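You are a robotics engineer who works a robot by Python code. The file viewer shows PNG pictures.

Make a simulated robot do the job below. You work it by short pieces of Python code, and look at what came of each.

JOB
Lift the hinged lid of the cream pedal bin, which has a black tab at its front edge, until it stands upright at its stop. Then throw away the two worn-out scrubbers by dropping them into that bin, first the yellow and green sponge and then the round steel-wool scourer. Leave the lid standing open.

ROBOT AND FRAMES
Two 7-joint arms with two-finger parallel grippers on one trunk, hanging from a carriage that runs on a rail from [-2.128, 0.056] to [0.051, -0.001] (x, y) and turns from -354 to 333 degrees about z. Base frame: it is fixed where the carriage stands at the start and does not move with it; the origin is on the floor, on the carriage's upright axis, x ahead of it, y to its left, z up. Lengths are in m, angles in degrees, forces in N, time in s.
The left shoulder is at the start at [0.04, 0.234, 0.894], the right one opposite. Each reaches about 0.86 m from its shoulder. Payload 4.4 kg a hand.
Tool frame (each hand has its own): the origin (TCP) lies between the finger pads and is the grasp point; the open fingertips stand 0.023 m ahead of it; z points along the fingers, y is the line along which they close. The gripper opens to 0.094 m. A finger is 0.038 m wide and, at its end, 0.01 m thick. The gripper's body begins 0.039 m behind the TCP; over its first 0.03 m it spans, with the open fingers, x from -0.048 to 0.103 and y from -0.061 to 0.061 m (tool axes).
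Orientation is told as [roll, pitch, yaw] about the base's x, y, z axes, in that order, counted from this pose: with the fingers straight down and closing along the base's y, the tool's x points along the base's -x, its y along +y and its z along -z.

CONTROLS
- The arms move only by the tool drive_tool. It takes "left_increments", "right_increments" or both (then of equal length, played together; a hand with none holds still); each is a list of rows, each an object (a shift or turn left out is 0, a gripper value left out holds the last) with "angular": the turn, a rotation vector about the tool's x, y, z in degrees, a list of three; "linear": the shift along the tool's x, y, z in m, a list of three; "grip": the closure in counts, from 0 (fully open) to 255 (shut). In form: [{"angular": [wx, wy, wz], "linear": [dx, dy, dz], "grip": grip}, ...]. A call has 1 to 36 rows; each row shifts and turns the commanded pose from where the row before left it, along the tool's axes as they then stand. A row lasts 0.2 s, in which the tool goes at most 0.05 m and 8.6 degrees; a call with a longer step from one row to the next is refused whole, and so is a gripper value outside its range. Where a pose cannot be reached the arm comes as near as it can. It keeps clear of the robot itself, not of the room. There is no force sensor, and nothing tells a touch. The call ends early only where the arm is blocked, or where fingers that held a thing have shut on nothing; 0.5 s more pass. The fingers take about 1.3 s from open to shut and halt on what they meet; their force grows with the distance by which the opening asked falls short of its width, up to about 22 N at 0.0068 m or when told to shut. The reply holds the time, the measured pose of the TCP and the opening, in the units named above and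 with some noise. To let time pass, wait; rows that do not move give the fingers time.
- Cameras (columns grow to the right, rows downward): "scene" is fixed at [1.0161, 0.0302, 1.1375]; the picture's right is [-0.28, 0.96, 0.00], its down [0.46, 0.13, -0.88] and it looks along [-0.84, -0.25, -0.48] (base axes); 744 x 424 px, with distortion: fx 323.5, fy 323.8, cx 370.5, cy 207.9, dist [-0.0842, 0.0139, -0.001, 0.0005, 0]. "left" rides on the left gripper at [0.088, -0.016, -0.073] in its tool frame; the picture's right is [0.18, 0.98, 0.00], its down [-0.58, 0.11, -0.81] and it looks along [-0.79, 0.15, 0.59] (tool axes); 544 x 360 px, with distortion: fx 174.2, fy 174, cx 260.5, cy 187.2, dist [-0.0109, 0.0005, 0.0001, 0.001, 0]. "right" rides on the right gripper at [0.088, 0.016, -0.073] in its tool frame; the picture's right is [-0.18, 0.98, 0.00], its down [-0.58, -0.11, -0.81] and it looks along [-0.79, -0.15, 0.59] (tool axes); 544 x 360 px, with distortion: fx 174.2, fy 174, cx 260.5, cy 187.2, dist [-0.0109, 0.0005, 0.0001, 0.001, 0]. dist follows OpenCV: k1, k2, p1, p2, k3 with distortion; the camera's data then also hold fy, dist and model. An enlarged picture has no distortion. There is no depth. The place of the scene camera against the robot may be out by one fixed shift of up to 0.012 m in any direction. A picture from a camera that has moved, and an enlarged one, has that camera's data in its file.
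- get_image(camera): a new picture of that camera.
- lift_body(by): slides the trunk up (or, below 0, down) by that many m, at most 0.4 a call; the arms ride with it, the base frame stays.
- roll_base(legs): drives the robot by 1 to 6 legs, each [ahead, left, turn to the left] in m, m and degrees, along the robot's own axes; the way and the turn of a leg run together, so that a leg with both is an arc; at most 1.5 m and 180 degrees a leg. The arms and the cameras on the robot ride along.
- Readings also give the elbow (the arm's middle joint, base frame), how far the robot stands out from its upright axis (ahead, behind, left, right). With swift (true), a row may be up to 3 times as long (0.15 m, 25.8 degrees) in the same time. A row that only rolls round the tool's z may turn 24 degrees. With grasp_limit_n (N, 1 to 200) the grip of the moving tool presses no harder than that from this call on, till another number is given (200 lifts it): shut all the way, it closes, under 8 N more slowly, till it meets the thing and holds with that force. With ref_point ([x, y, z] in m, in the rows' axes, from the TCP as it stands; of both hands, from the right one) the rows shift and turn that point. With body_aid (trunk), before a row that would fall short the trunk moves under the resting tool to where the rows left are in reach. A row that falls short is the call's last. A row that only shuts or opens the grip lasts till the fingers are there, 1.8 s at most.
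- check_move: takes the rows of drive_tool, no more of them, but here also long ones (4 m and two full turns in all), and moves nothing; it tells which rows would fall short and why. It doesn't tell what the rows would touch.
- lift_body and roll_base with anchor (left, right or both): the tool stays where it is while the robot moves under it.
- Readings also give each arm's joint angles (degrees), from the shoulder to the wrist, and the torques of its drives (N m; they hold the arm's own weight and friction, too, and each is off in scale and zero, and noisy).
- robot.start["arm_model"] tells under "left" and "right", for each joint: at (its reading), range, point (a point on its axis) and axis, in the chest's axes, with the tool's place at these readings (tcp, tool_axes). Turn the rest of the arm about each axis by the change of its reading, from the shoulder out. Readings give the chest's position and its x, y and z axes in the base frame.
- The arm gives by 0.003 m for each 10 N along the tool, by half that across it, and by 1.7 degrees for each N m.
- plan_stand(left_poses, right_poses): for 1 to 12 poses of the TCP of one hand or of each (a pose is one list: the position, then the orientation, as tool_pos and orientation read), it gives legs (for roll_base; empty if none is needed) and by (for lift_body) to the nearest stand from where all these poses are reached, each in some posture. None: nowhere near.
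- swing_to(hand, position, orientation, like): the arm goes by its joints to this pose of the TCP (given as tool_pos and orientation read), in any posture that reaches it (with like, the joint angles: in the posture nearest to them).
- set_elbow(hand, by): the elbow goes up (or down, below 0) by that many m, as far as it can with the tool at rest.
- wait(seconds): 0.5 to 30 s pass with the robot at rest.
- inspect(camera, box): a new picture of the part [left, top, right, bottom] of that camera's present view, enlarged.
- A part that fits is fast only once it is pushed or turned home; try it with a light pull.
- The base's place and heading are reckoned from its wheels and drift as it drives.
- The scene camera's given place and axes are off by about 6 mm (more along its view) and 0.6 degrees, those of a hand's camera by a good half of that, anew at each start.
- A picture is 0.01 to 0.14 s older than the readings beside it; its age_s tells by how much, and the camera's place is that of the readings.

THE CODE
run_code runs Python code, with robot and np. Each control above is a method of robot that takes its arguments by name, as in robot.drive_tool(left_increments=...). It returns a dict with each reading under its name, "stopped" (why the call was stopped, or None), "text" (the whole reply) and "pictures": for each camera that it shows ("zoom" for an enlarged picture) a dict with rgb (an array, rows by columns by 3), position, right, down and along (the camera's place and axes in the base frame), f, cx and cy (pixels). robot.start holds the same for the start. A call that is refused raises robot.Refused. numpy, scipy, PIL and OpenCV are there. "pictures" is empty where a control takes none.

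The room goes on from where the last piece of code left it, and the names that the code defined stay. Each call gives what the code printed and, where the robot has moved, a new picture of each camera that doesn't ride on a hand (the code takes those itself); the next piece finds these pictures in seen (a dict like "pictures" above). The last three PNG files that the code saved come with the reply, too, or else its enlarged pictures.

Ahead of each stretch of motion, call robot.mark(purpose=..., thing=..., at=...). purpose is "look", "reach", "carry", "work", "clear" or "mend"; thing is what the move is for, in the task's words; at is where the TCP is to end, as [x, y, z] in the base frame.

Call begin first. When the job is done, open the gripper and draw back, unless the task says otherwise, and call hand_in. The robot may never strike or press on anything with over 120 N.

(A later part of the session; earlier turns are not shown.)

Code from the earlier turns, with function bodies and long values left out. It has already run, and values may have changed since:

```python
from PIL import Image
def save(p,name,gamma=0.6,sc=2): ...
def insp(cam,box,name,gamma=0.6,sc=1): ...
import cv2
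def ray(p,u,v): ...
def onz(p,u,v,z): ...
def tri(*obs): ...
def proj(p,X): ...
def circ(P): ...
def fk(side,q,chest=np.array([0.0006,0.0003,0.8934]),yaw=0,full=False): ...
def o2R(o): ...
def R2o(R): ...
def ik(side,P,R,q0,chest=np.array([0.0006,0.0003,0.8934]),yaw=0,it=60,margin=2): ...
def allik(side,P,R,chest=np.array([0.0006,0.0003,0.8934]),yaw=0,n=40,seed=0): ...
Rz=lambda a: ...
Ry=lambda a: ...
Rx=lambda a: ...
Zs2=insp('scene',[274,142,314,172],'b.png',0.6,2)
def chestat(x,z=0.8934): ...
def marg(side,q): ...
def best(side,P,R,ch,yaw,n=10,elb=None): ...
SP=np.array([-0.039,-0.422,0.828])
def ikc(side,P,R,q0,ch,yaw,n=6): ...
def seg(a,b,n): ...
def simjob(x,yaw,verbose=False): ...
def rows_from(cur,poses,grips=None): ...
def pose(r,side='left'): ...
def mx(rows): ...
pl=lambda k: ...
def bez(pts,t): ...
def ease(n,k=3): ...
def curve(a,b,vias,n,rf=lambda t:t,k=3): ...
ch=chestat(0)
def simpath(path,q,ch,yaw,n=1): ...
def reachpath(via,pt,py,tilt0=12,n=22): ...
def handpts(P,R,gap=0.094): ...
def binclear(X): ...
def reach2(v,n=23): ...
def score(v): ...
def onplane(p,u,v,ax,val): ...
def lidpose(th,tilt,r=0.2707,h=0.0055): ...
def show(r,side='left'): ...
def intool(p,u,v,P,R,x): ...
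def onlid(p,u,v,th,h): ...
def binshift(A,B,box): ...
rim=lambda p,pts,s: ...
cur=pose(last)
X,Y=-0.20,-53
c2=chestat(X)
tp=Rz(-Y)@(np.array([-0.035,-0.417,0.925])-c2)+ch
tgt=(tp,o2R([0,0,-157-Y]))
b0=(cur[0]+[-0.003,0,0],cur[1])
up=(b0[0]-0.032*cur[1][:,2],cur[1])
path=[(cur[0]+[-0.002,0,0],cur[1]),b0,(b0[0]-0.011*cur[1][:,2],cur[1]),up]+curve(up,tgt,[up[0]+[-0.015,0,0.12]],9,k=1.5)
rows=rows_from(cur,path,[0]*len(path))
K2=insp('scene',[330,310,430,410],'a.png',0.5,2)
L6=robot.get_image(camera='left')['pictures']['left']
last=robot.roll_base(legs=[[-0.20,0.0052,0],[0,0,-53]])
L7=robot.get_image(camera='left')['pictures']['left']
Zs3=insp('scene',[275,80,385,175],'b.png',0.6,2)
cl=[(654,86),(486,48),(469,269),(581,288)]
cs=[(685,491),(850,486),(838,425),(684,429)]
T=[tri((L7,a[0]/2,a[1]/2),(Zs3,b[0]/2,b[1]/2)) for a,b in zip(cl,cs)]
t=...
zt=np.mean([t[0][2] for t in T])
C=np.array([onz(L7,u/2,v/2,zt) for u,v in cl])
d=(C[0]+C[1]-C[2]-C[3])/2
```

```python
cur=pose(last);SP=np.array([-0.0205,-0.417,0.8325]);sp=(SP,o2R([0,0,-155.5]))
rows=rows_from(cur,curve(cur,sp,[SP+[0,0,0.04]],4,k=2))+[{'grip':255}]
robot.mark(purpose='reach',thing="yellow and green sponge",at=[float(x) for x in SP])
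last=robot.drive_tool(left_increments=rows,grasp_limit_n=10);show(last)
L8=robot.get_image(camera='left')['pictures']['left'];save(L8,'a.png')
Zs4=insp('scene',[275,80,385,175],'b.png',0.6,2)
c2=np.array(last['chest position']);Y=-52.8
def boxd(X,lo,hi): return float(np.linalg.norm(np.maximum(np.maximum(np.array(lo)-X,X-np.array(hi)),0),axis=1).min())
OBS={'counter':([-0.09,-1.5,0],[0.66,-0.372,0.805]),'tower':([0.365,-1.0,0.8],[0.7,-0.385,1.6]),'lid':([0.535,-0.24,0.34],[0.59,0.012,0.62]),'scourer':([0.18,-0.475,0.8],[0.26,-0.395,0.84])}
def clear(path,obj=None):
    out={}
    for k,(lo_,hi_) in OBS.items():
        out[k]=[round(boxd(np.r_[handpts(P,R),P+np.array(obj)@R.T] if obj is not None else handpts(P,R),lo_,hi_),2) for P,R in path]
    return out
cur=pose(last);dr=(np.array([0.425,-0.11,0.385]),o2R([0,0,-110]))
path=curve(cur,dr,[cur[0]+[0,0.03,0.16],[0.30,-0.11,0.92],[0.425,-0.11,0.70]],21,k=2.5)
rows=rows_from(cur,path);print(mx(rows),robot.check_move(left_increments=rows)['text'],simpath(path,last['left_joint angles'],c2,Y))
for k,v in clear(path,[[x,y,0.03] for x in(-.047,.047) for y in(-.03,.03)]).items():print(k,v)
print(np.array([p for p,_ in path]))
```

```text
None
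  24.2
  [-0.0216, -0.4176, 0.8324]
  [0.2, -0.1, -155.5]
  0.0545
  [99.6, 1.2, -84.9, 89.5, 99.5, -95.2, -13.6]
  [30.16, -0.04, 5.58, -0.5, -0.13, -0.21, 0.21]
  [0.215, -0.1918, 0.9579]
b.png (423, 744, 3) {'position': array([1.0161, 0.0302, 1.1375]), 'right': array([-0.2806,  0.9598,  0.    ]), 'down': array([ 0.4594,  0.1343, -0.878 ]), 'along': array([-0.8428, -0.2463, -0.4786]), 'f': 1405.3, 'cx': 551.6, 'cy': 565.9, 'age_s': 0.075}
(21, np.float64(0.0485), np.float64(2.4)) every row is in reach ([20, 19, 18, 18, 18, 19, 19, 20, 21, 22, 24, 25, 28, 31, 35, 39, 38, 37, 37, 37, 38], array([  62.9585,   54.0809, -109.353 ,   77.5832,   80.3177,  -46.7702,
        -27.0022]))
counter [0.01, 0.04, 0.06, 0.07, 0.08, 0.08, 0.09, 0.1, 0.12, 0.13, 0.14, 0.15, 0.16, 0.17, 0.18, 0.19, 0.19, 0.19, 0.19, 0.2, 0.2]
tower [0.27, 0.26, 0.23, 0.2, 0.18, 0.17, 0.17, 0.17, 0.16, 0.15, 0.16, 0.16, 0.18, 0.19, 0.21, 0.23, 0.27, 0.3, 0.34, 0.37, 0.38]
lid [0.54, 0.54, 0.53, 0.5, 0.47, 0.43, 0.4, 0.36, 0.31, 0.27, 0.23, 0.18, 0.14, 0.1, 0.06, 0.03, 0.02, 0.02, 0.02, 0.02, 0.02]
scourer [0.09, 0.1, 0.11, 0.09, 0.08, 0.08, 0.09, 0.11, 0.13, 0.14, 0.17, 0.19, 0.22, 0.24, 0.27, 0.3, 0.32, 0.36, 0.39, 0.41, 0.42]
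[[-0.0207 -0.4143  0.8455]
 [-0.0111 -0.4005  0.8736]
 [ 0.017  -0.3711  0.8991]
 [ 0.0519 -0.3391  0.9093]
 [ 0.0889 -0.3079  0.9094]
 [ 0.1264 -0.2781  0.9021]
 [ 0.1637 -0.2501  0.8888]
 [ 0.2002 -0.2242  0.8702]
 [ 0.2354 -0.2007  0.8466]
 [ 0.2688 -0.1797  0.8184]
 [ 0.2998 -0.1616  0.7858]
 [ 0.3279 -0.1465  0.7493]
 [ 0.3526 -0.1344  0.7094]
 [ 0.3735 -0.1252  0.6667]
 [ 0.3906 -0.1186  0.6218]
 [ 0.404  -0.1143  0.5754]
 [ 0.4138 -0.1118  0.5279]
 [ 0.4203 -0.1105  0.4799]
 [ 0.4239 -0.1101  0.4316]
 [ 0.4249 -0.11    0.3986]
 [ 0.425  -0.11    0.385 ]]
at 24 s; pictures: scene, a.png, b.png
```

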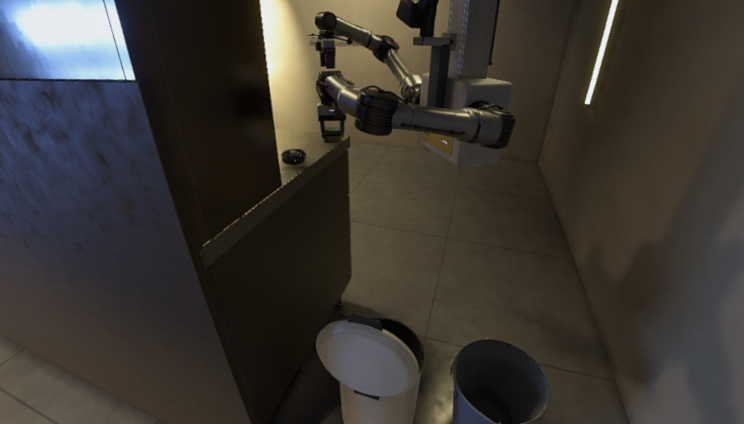

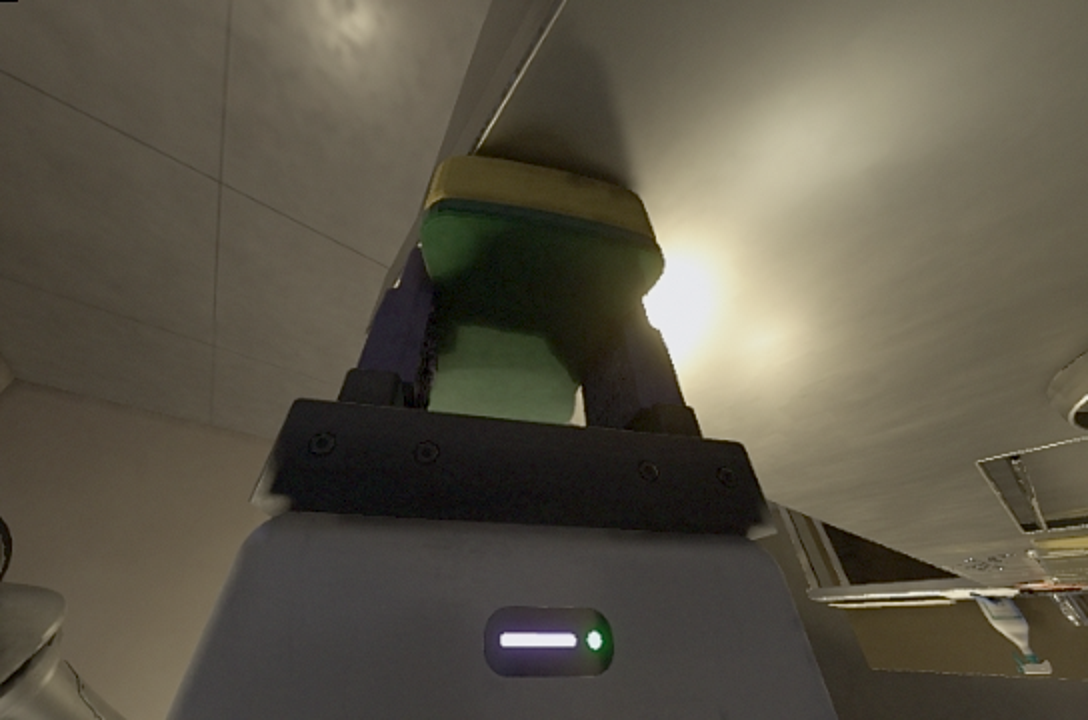

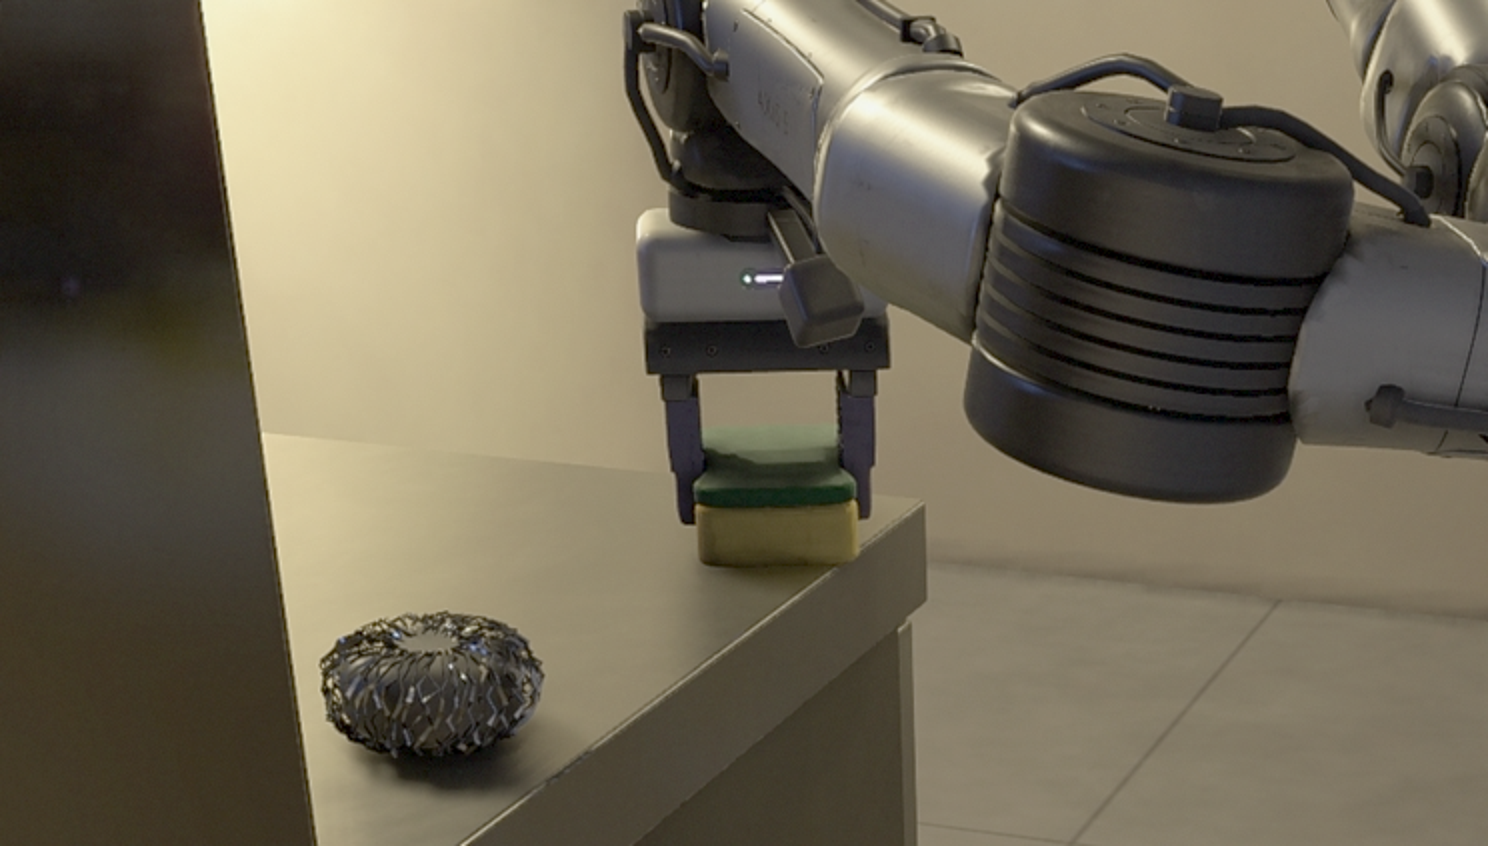

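```python
DR=np.array([0.42,-0.11,0.385]);dr=(DR,o2R([0,0,-92]))
path=curve(cur,dr,[cur[0]+[0,0.02,0.16],[0.30,-0.11,0.92],[0.415,-0.11,0.70]],21,rf=lambda e:min(1,e/0.8),k=2.5)
rows=rows_from(cur,path);t=robot.check_move(left_increments=rows)['text'];print(mx(rows),t,{k:min(v[2:]) for k,v in clear(path).items()})
assert t.startswith('every')
robot.mark(purpose='carry',thing="yellow and green sponge",at=[float(x) for x in DR])
last=robot.drive_tool(left_increments=rows);show(last)
L9=robot.get_image(camera='left')['pictures']['left'];save(L9,'a.png',0.5)
Zb7=insp('scene',[310,255,450,424],'b.png',0.5,2)
```

```text
(21, np.float64(0.0483), np.float64(4.2)) every row is in reach {'counter': 0.07, 'tower': 0.15, 'lid': 0.05, 'scourer': 0.07}
None
  29.0
  [0.4198, -0.1082, 0.3865]
  [-0.1, 0.3, -91.7]
  0.0456
  [59.3, 55.0, -103.5, 78.7, 77.3, -49.6, -8.4]
  [23.26, 8.11, 3.85, 2.45, 0.01, -0.31, 0.21]
  [0.3637, 0.1282, 0.7677]
b.png (423, 744, 3) {'position': array([1.0161, 0.0302, 1.1375]), 'right': array([-0.2806,  0.9598,  0.    ]), 'down': array([ 0.4594,  0.1343, -0.878 ]), 'along': array([-0.8428, -0.2463, -0.4786]), 'f': 766.4, 'cx': 348.5, 'cy': -111.9, 'age_s': 0.068}
at 29 s; pictures: scene, a.png, b.png
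```

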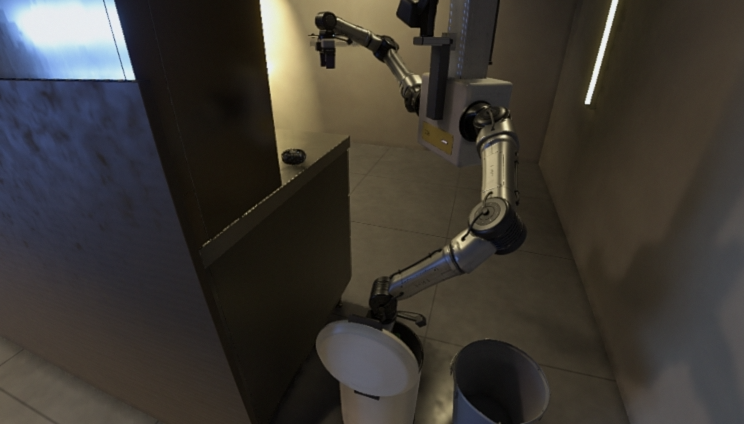

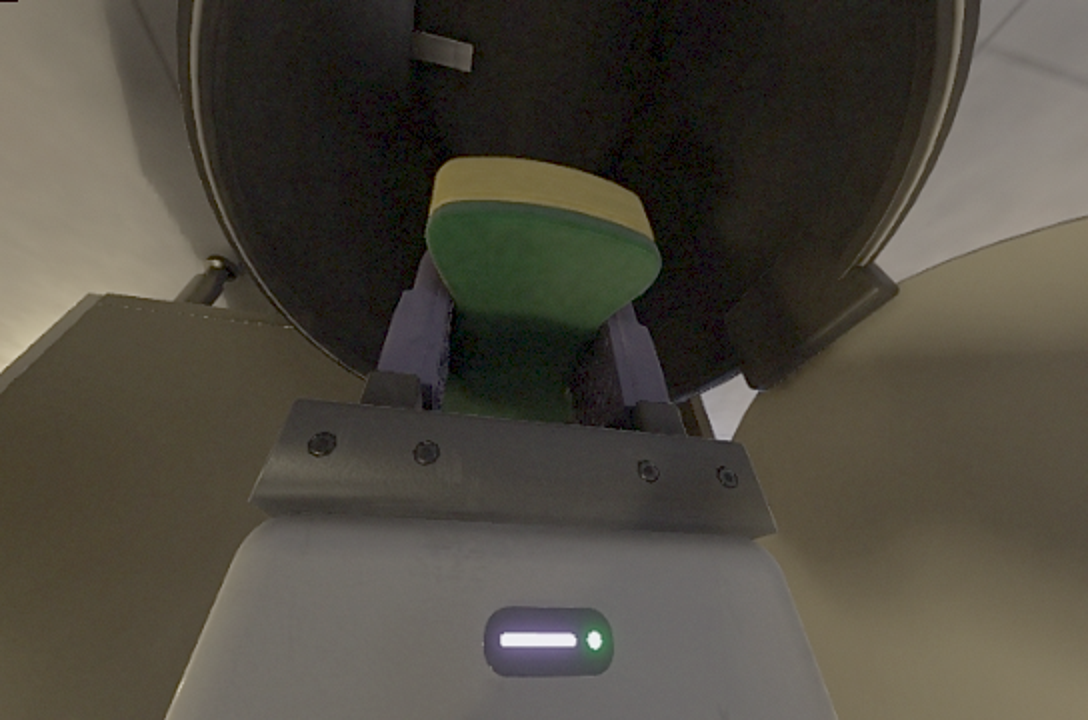

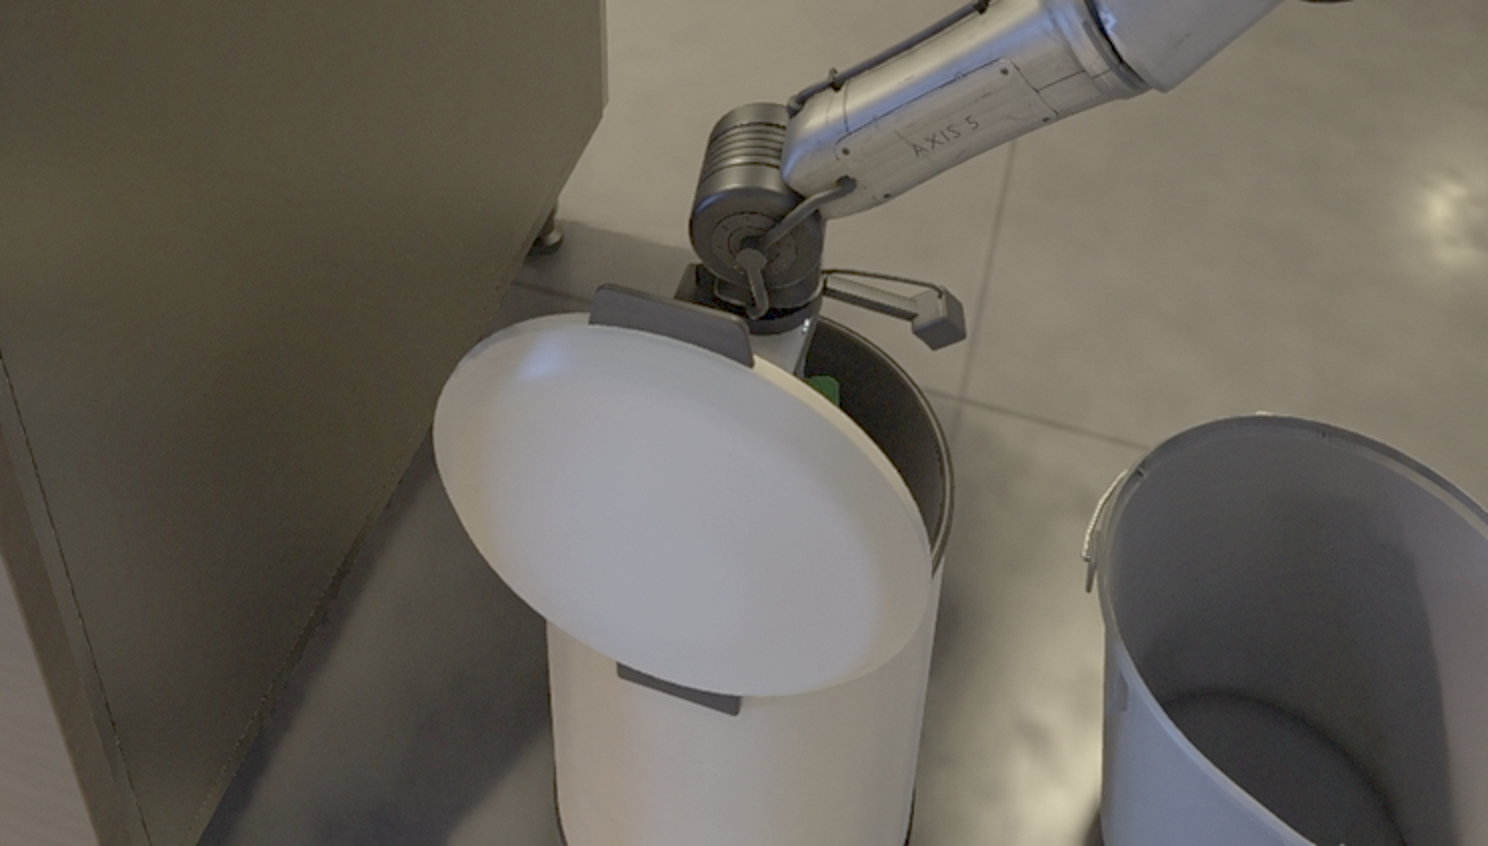

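```python
robot.mark(purpose='clear',thing="yellow and green sponge",at=[float(x) for x in DR])
last=robot.drive_tool(left_increments=[{'grip':0}]);show(last)
L10=robot.get_image(camera='left')['pictures']['left'];save(L10,'a.png',0.45)
print('scourer',onz(Zs2,742/2,410/2,0.821),onz(Zs2,730/2,285/2,0.837))
SC=np.array([0.224,-0.433,0.8325]);cur=pose(last);sca=(SC+[0,0.004,0.075],o2R([0,0,-92]))
path=curve(cur,sca,[[0.41,-0.11,0.70],[0.27,-0.2,0.96]],17,k=2.5)
rows=rows_from(cur,path);t=robot.check_move(left_increments=rows)['text'];print(mx(rows),t,{k:min(v) for k,v in clear(path).items()},simpath(path,last['left_joint angles'],c2,Y))
```

```text
None
  30.2
  [0.4197, -0.1084, 0.3866]
  [-0.1, 0.3, -91.7]
  0.0937
  [59.3, 55.0, -103.5, 78.7, 77.3, -49.6, -8.4]
  [22.63, 8.09, 4.23, 1.88, -0.03, -0.31, 0.28]
  [0.3637, 0.1282, 0.7677]
scourer [ 0.2212 -0.4347  0.821 ] [ 0.2268 -0.4311  0.837 ]
(17, np.float64(0.0495), np.float64(0.03)) every row is in reach {'counter': 0.08, 'tower': 0.06, 'lid': 0.05, 'scourer': 0.05} ([44, 45, 46, 44, 39, 36, 32, 26, 22, 19, 16, 15, 14, 15, 16, 17, 17], array([110.1182,  17.2373, -95.0164,  69.9419, 107.7336, -97.5203,
        13.8461]))
at 30 s; pictures: scene, a.png
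```

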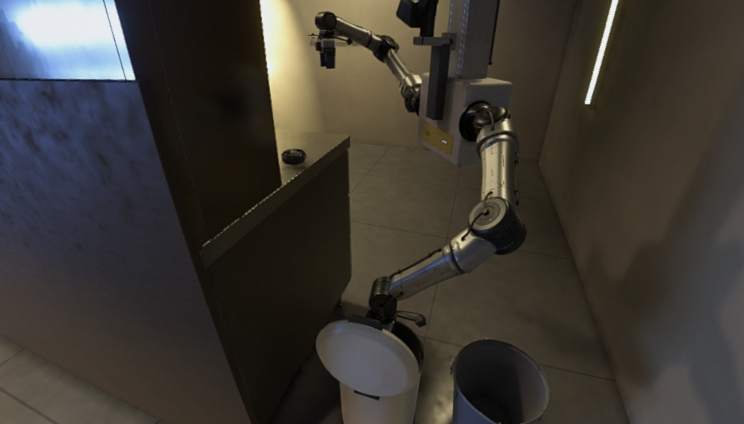

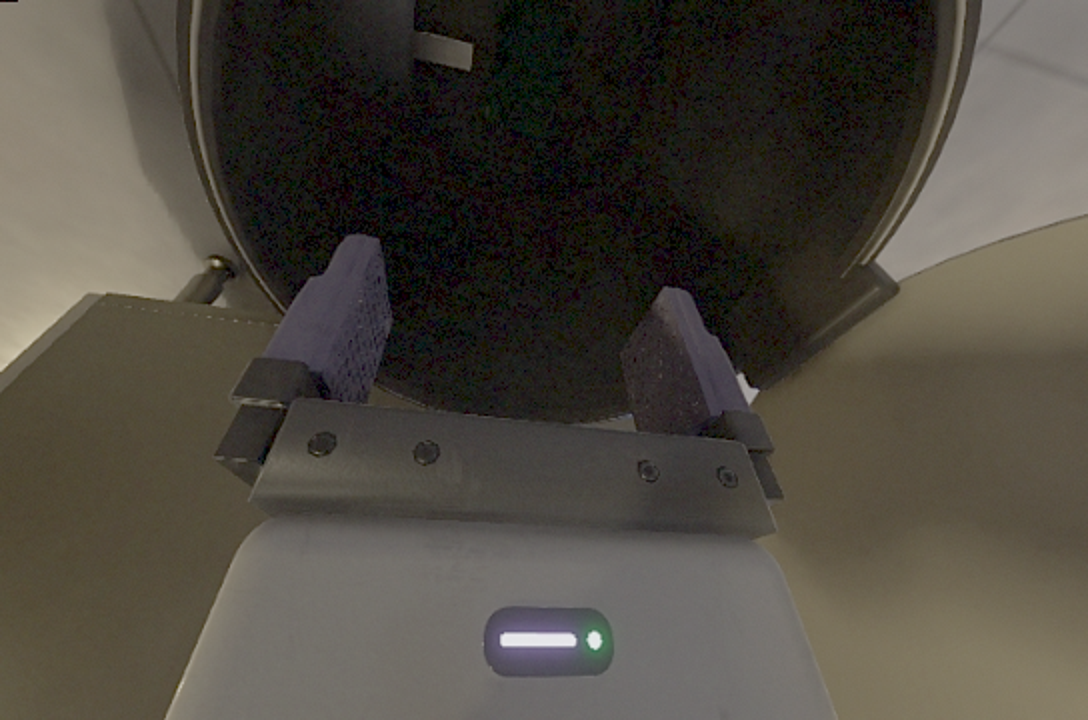

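```python
def avg(cam,box,name,n=10,gain=8):
    A=np.mean([robot.inspect(camera=cam,box=box)['pictures']['zoom']['rgb'].astype(np.float32) for i in range(n)],0)
    A=cv2.GaussianBlur(A,(0,0),1.5);Image.fromarray(np.clip(A*gain,0,255).astype(np.uint8)).save(name)
avg('left',[200,0,330,90],'c.png',n=2,gain=8)
robot.mark(purpose='reach',thing="round steel-wool scourer",at=[float(x) for x in SC])
last=robot.drive_tool(left_increments=rows);show(last)
L11=robot.get_image(camera='left')['pictures']['left'];save(L11,'a.png')
Zs5=insp('scene',[250,90,360,185],'b.png',0.6,2)
```

```text
None
  34.1
  [0.2215, -0.4271, 0.9072]
  [0.2, 0.0, -92.4]
  0.0937
  [105.0, 17.6, -85.7, 70.7, 100.7, -102.9, 15.5]
  [33.71, -1.39, 5.61, -0.3, -0.13, -0.13, 0.25]
  [0.2893, -0.1163, 0.9905]
b.png (423, 744, 3) {'position': array([1.0161, 0.0302, 1.1375]), 'right': array([-0.2806,  0.9598,  0.    ]), 'down': array([ 0.4594,  0.1343, -0.878 ]), 'along': array([-0.8428, -0.2463, -0.4786]), 'f': 1404.0, 'cx': 662.4, 'cy': 522.5, 'age_s': 0.044}
at 34 s; pictures: scene, c.png, a.png, b.png
```

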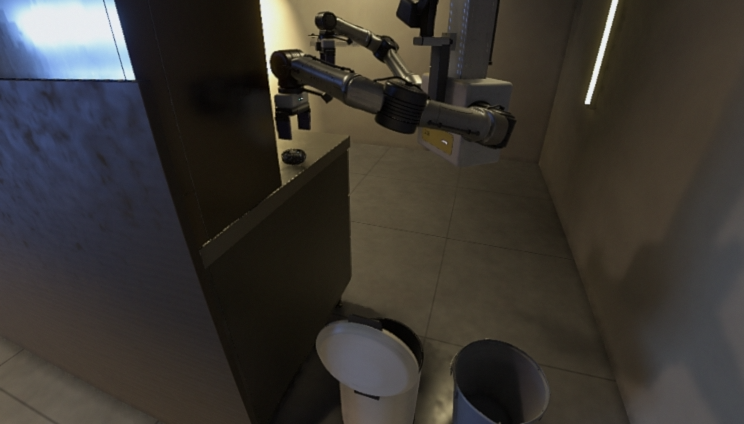

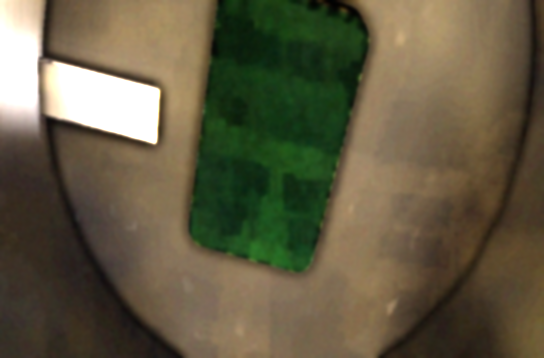

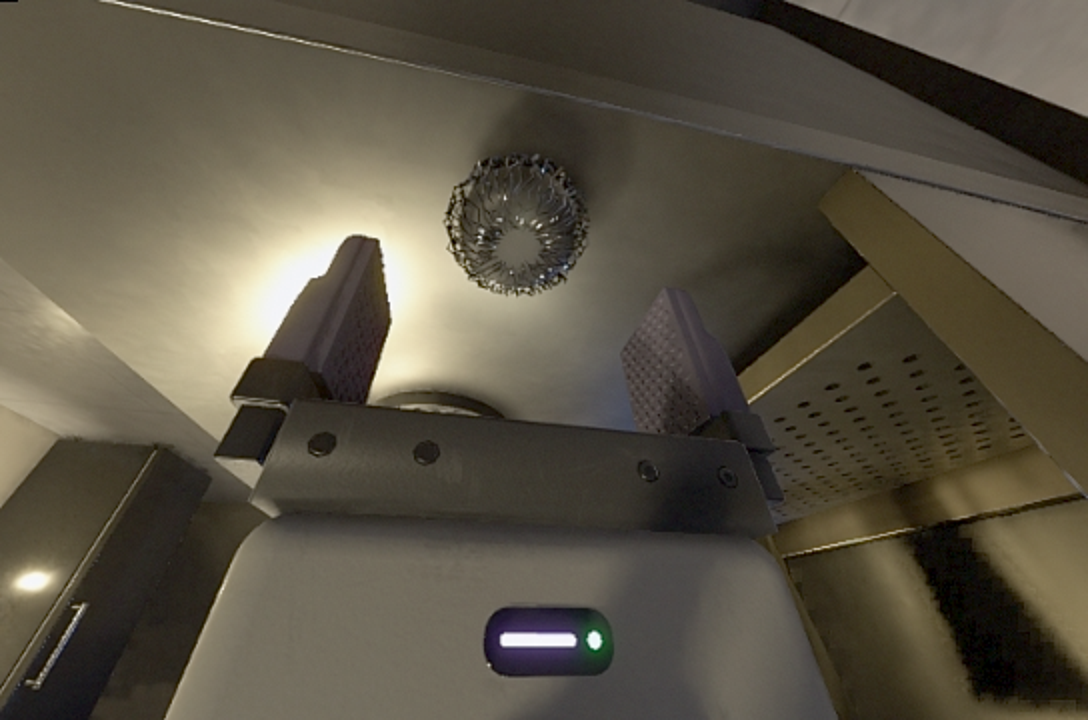

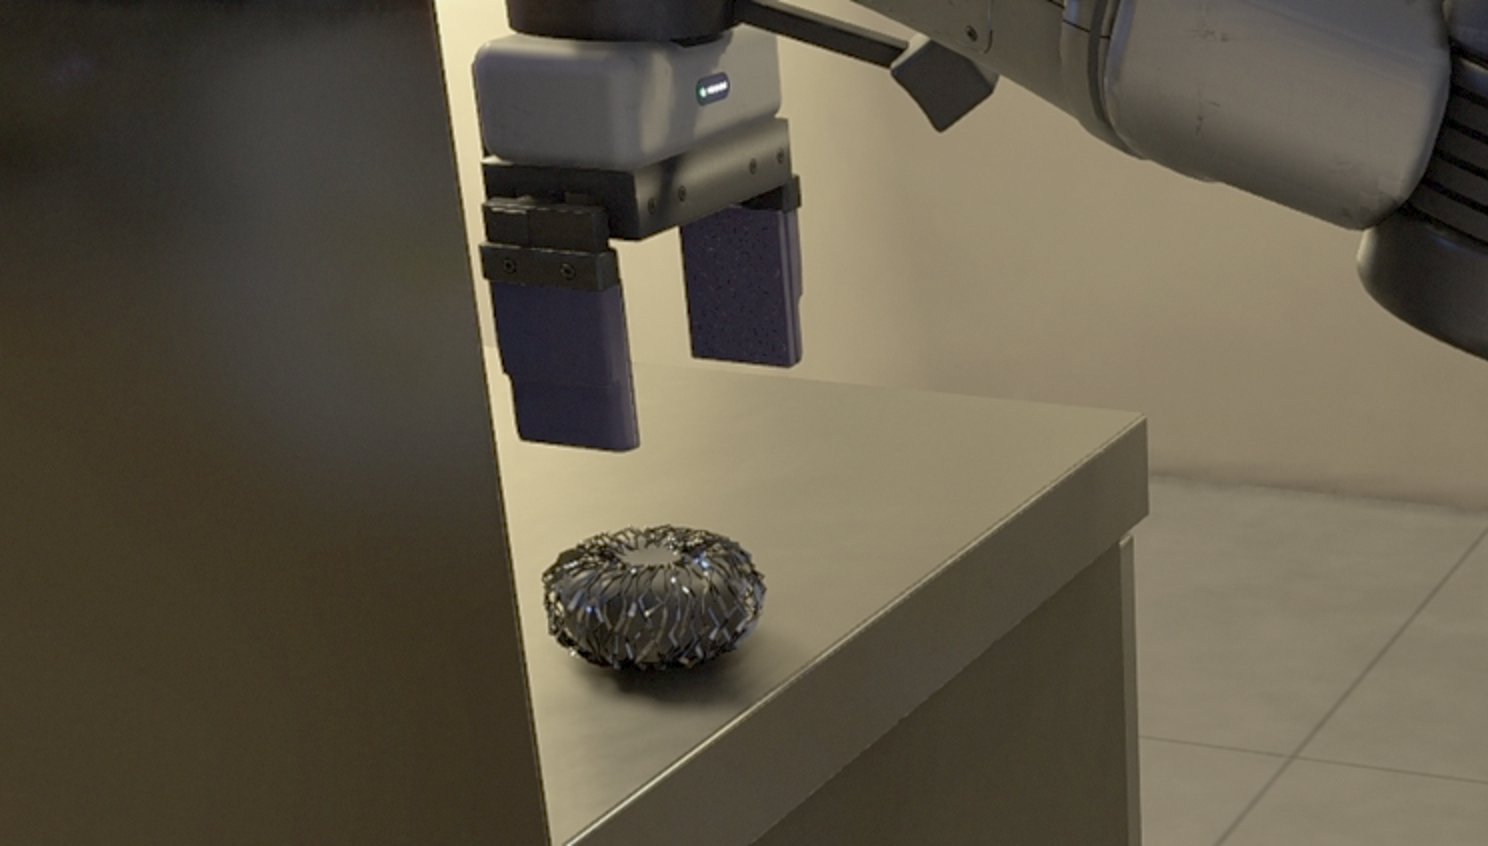

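```python
print(tri((L11,519/2,247/2),(Zs5,650/2,556/2)),tri((L11,517/2,224/2),(Zs5,655/2,598/2)))
print(onz(L11,446/2,222/2,0.82),onz(L11,589/2,228/2,0.82))
print('edge',onz(L11,100/2,2/2,0.803),onz(L11,520/2,88/2,0.803),onz(L11,853/2,168/2,0.803),tri((L11,853/2,168/2),(Zs5,553/2,852/2)))
print({a:b for a,b in L11.items() if a!='rgb'})
P,R=pose(last)
for l in ([0.019,0.047,0.023],[-0.019,0.047,0.023],[0.019,-0.047,0.023],[-0.019,-0.047,0.023]): print(P+R@l,proj(Zs5,P+R@l)*2)
```

```text
(array([ 0.2239, -0.4333,  0.8359]), [0.0001, 0.0001]) (array([ 0.223 , -0.4324,  0.8205]), [0.0013, 0.0013])
[ 0.188  -0.4352  0.82  ] [ 0.2585 -0.4283  0.82  ]
edge [ 0.0653 -0.3777  0.803 ] [ 0.217  -0.3819  0.803 ] [ 0.3804 -0.3887  0.803 ] (array([ 0.3785, -0.3869,  0.8036]), [0.0017, 0.0017])
{'position': array([ 0.2105, -0.3375,  0.9814]), 'right': array([0.9895, 0.1448, 0.0029]), 'down': array([ 0.0832, -0.5848,  0.807 ]), 'along': array([ 0.1185, -0.7982, -0.5907]), 'f': 174.2, 'cx': 260.5, 'cy': 187.2, 'fy': 174.0, 'dist': array([-0.0109,  0.0005,  0.0001,  0.001 ,  0.    ]), 'model': 'radial', 'age_s': 0.052}
[ 0.2693 -0.4101  0.8844] [[628.3437 456.7637]]
[ 0.2677 -0.4481  0.8844] [[520.6877 445.172 ]]
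[ 0.1754 -0.4062  0.884 ] [[776.8212 379.12  ]]
[ 0.1738 -0.4441  0.884 ] [[676.387  369.3618]]
at 34 s; pictures: none, as the robot has not moved
```

```python
cur=pose(last);SC=np.array([0.2235,-0.4335,0.831]);sc=(SC,o2R([0,0,-92.3]))
rows=rows_from(cur,curve(cur,sc,[SC+[0,0,0.035]],4,k=2))+[{'grip':255}]
last=robot.drive_tool(left_increments=rows,grasp_limit_n=10);show(last)
L12=robot.get_image(camera='left')['pictures']['left'];save(L12,'a.png')
Zs6=insp('scene',[250,90,360,185],'b.png',0.6,2)
cur=pose(last);OBS.pop('scourer',None)
path=curve(cur,dr,[cur[0]+[0,0.01,0.15],[0.27,-0.15,0.92],[0.415,-0.11,0.70]],18,k=2.5)
rows=rows_from(cur,path);t=robot.check_move(left_increments=rows)['text'];print(mx(rows),t,clear(path,[[x,y,0.03] for x in(-.036,.036) for y in(-.036,.036)]))
```

```text
None
  37.7
  [0.2247, -0.4353, 0.831]
  [-0.2, -0.3, -92.3]
  0.0629
  [99.0, 18.7, -88.5, 74.0, 97.2, -96.2, 16.4]
  [35.27, -2.03, 5.53, 0.05, -0.09, -0.22, 0.24]
  [0.2981, -0.1174, 0.9535]
b.png (423, 744, 3) {'position': array([1.0161, 0.0302, 1.1375]), 'right': array([-0.2806,  0.9598,  0.    ]), 'down': array([ 0.4594,  0.1343, -0.878 ]), 'along': array([-0.8428, -0.2463, -0.4786]), 'f': 1404.0, 'cx': 662.4, 'cy': 522.5, 'age_s': 0.039}
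(18, np.float64(0.0492), np.float64(0.03)) every row is in reach {'counter': [0.01, 0.04, 0.07, 0.07, 0.07, 0.09, 0.12, 0.13, 0.15, 0.17, 0.18, 0.19, 0.2, 0.21, 0.21, 0.21, 0.21, 0.21], 'tower': [0.08, 0.08, 0.07, 0.06, 0.06, 0.09, 0.12, 0.14, 0.17, 0.18, 0.2, 0.22, 0.25, 0.28, 0.31, 0.35, 0.38, 0.39], 'lid': [0.37, 0.38, 0.37, 0.35, 0.32, 0.29, 0.26, 0.22, 0.18, 0.14, 0.11, 0.09, 0.07, 0.06, 0.06, 0.05, 0.05, 0.05]}
at 38 s; pictures: scene, a.png, b.png
```

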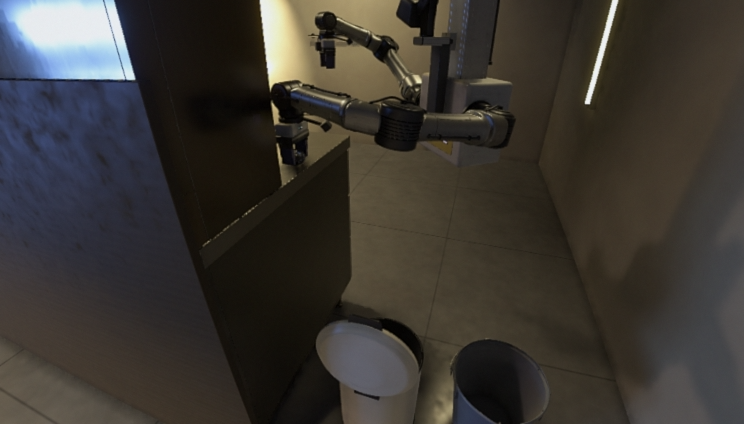

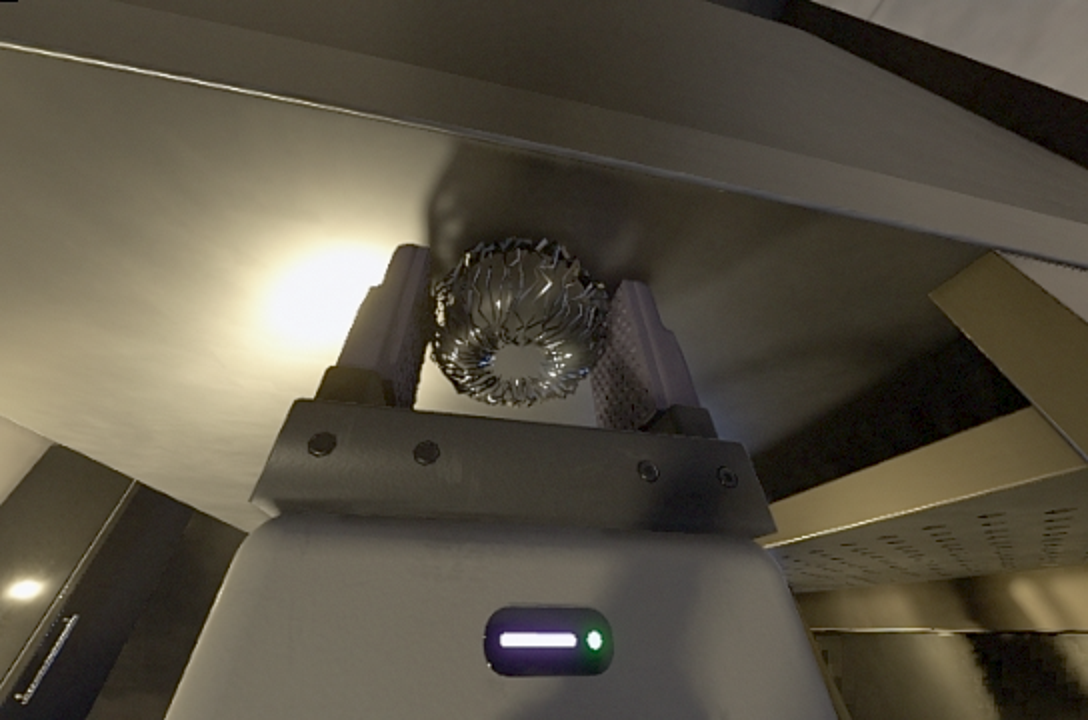

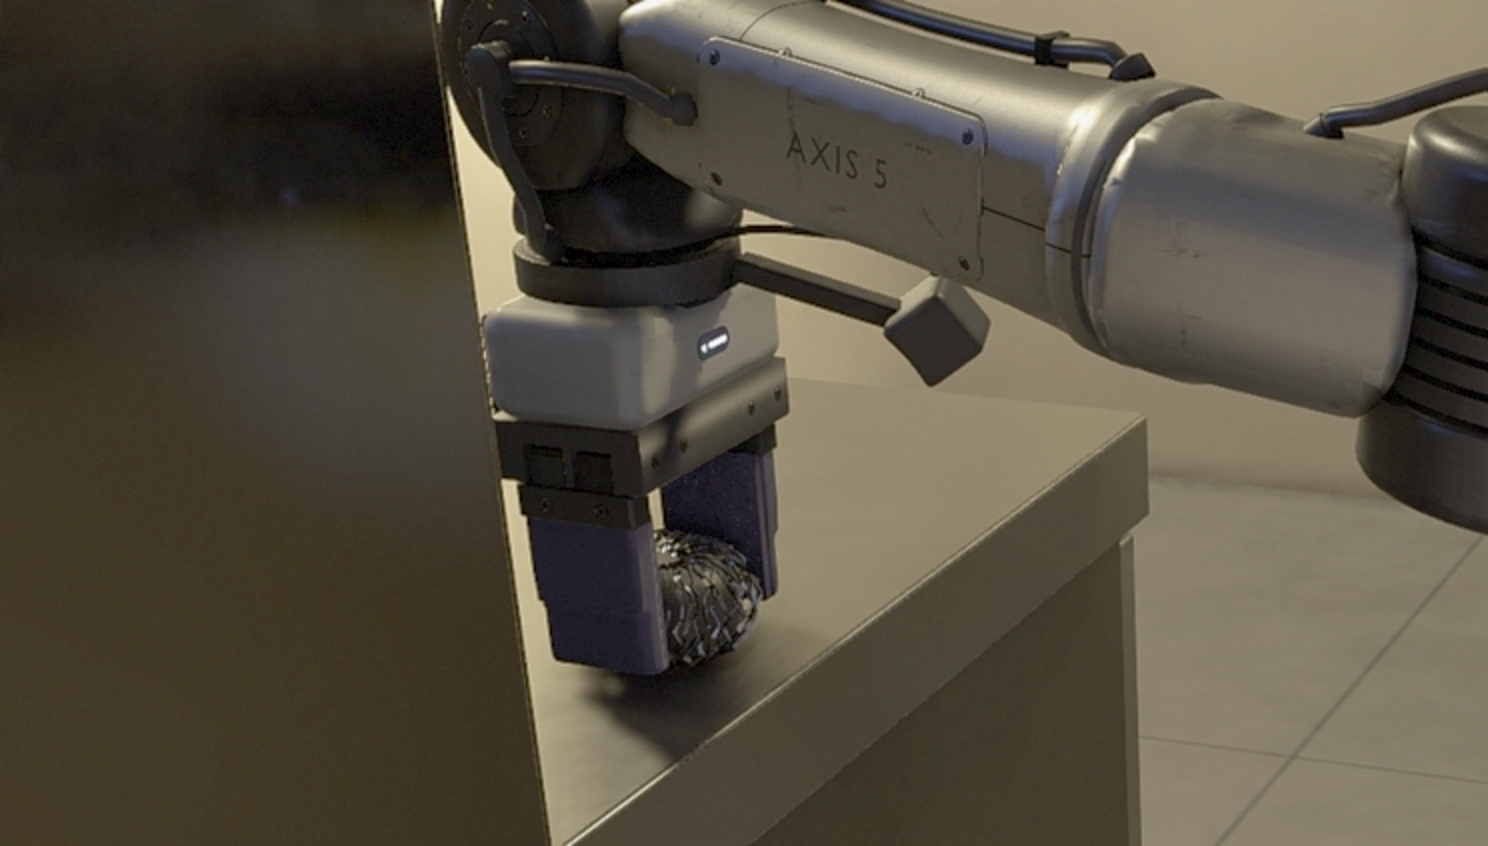

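```python
robot.mark(purpose='carry',thing="round steel-wool scourer",at=[float(x) for x in DR])
last=robot.drive_tool(left_increments=rows);show(last)
L13=robot.get_image(camera='left')['pictures']['left'];save(L13,'a.png',0.5)
```

```text
None
  41.7
  [0.4178, -0.1038, 0.3867]
  [0.1, 0.1, -91.5]
  0.0475
  [58.8, 55.8, -102.8, 79.9, 76.4, -49.7, -7.6]
  [23.36, 8.23, 3.94, 3.15, -0.18, -0.36, 0.22]
  [0.3657, 0.1345, 0.767]
at 42 s; pictures: scene, a.png
```

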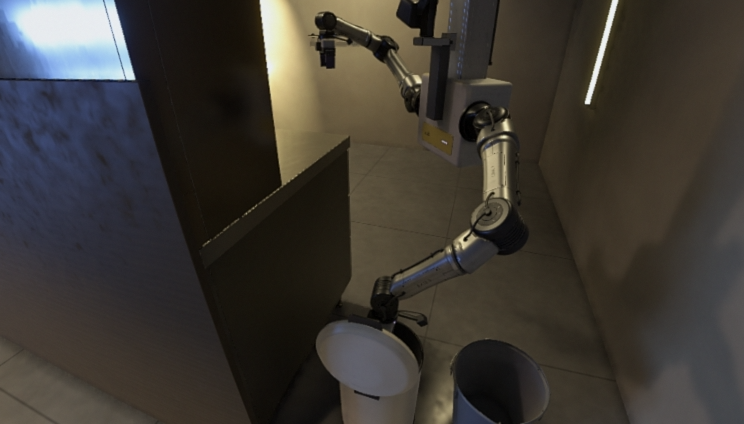

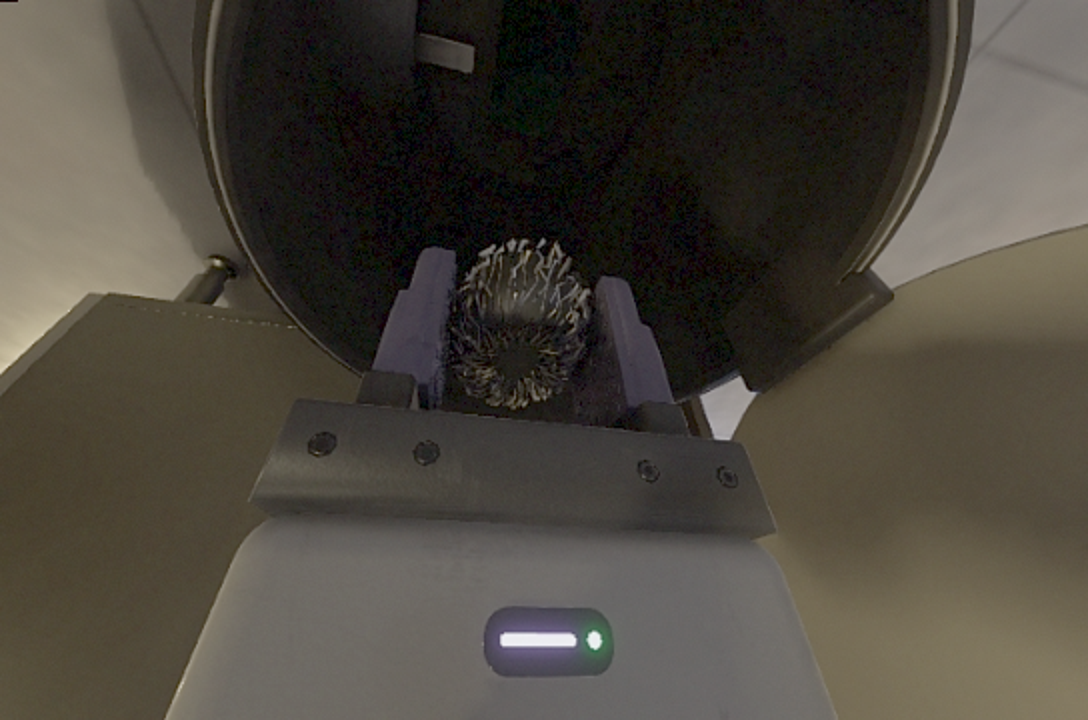

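```python
robot.mark(purpose='clear',thing="round steel-wool scourer",at=[float(x) for x in DR])
last=robot.drive_tool(left_increments=[{'grip':0}]);show(last)
L14=robot.get_image(camera='left')['pictures']['left'];save(L14,'a.png',0.45)
avg('left',[180,0,350,60],'c.png',n=2,gain=8)
cur=pose(last);end=(np.array([0.32,-0.10,0.68]),cur[1])
path=curve(cur,end,[[0.41,-0.104,0.55]],8,k=2);rows=rows_from(cur,path);print(mx(rows),robot.check_move(left_increments=rows)['text'],clear(path))
```

```text
None
  42.9
  [0.4177, -0.1037, 0.3868]
  [0.0, 0.1, -91.7]
  0.094
  [58.8, 55.8, -102.8, 79.9, 76.3, -49.7, -7.6]
  [22.28, 8.38, 4.45, 2.65, -0.12, -0.27, 0.23]
  [0.3657, 0.1345, 0.767]
(8, np.float64(0.0489), np.float64(0.0)) every row is in reach {'counter': [0.22, 0.22, 0.22, 0.22, 0.22, 0.22, 0.22, 0.22], 'tower': [0.38, 0.34, 0.31, 0.28, 0.26, 0.24, 0.24, 0.24], 'lid': [0.05, 0.06, 0.07, 0.08, 0.1, 0.12, 0.15, 0.16]}
at 43 s; pictures: scene, a.png, c.png
```

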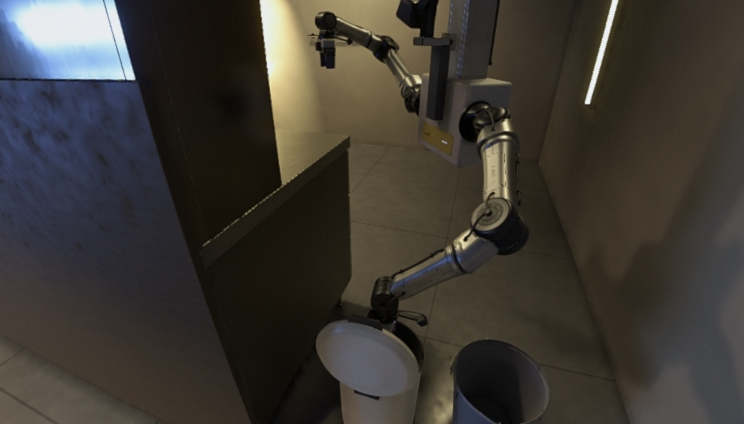

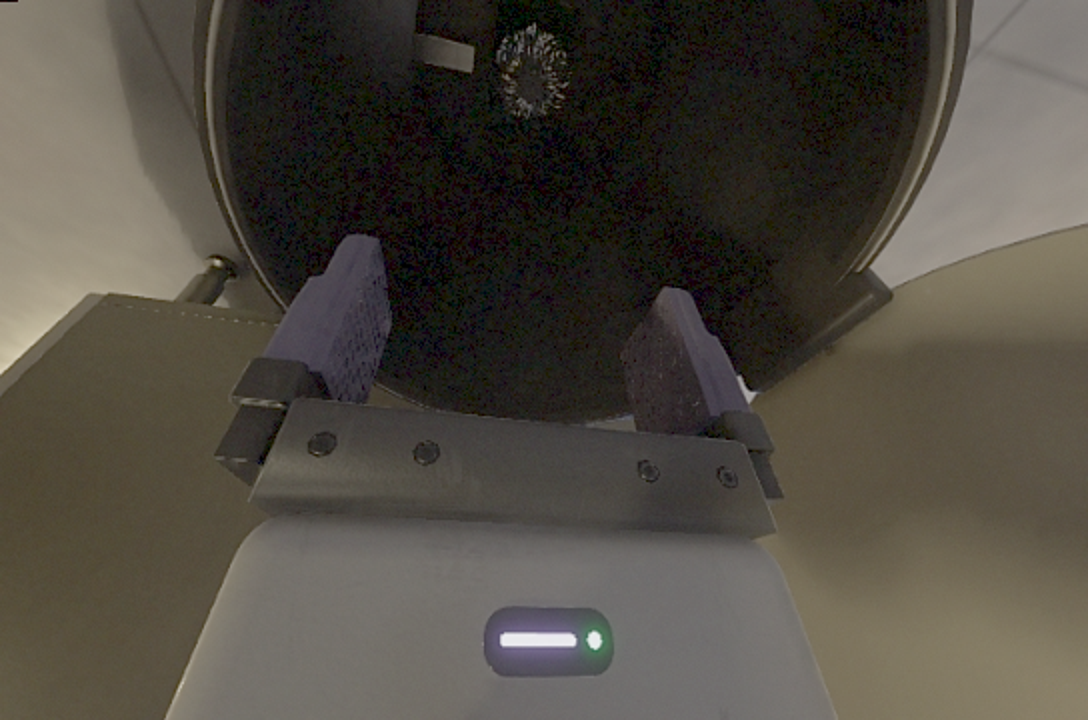

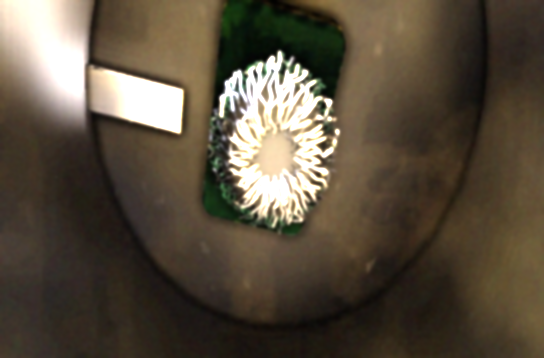

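```python
robot.mark(purpose='clear',thing="cream pedal bin",at=[float(x) for x in end[0]])
last=robot.drive_tool(left_increments=rows);show(last)
K3=insp('scene',[330,310,430,410],'a.png',0.5,2)
print('tab shift px',binshift(K2,K3,(236,14,300,60)),'hinge block',binshift(K2,K3,(340,365,385,390)))
for th in (90,92,94): print(th,onlid(K3,752/2,100/2,th,0.006))
```

```text
None
  44.9
  [0.3201, -0.1029, 0.6811]
  [0.1, 0.1, -91.6]
  0.094
  [84.2, 73.5, -92.6, 124.6, 84.0, -84.4, 12.7]
  [17.26, -1.3, 5.11, 1.82, -0.03, -0.21, 0.28]
  [0.3729, 0.2152, 0.882]
a.png (423, 744, 3) {'position': array([1.0161, 0.0302, 1.1375]), 'right': array([-0.2806,  0.9598,  0.    ]), 'down': array([ 0.4594,  0.1343, -0.878 ]), 'along': array([-0.8428, -0.2463, -0.4786]), 'f': 1282.7, 'cx': 333.1, 'cy': -408.5, 'age_s': 0.078}
tab shift px (0.25, -0.25, 0.941) hinge block (0.0, 0.0, 1.0)
90 [-0.2601  0.0343  0.006 ]
92 [-0.2714  0.037   0.006 ]
94 [-0.2842  0.0398  0.006 ]
at 45 s; pictures: scene, a.png
```

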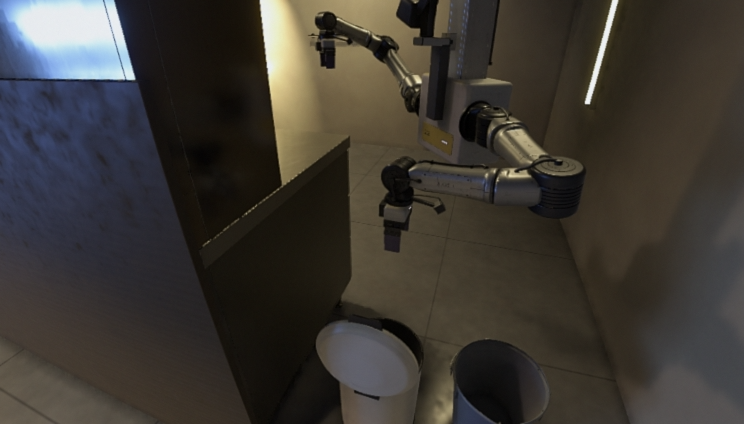

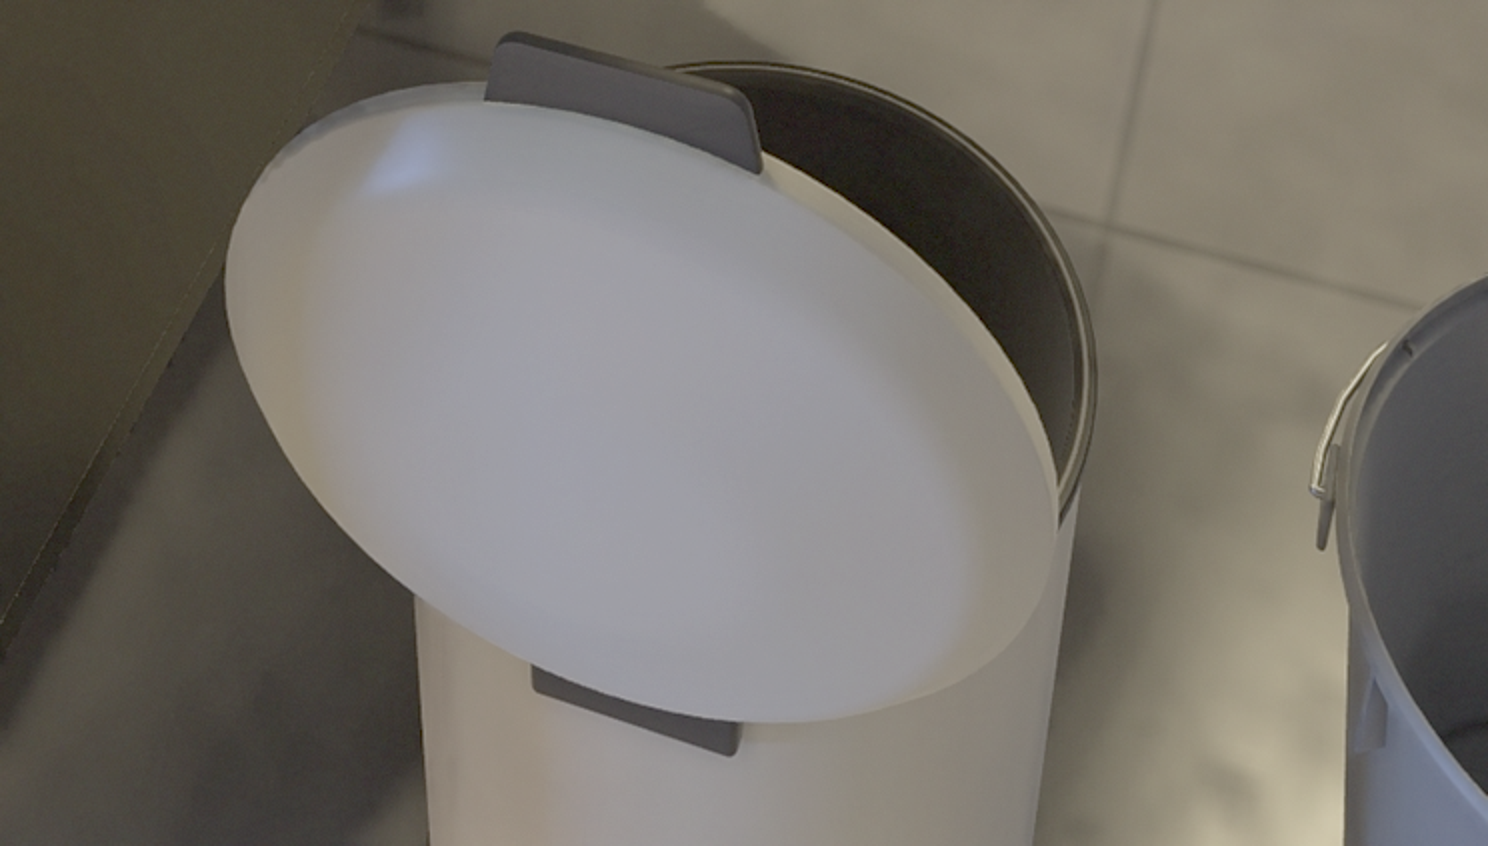

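Request:
hand_in()

```text
Handed in.
```

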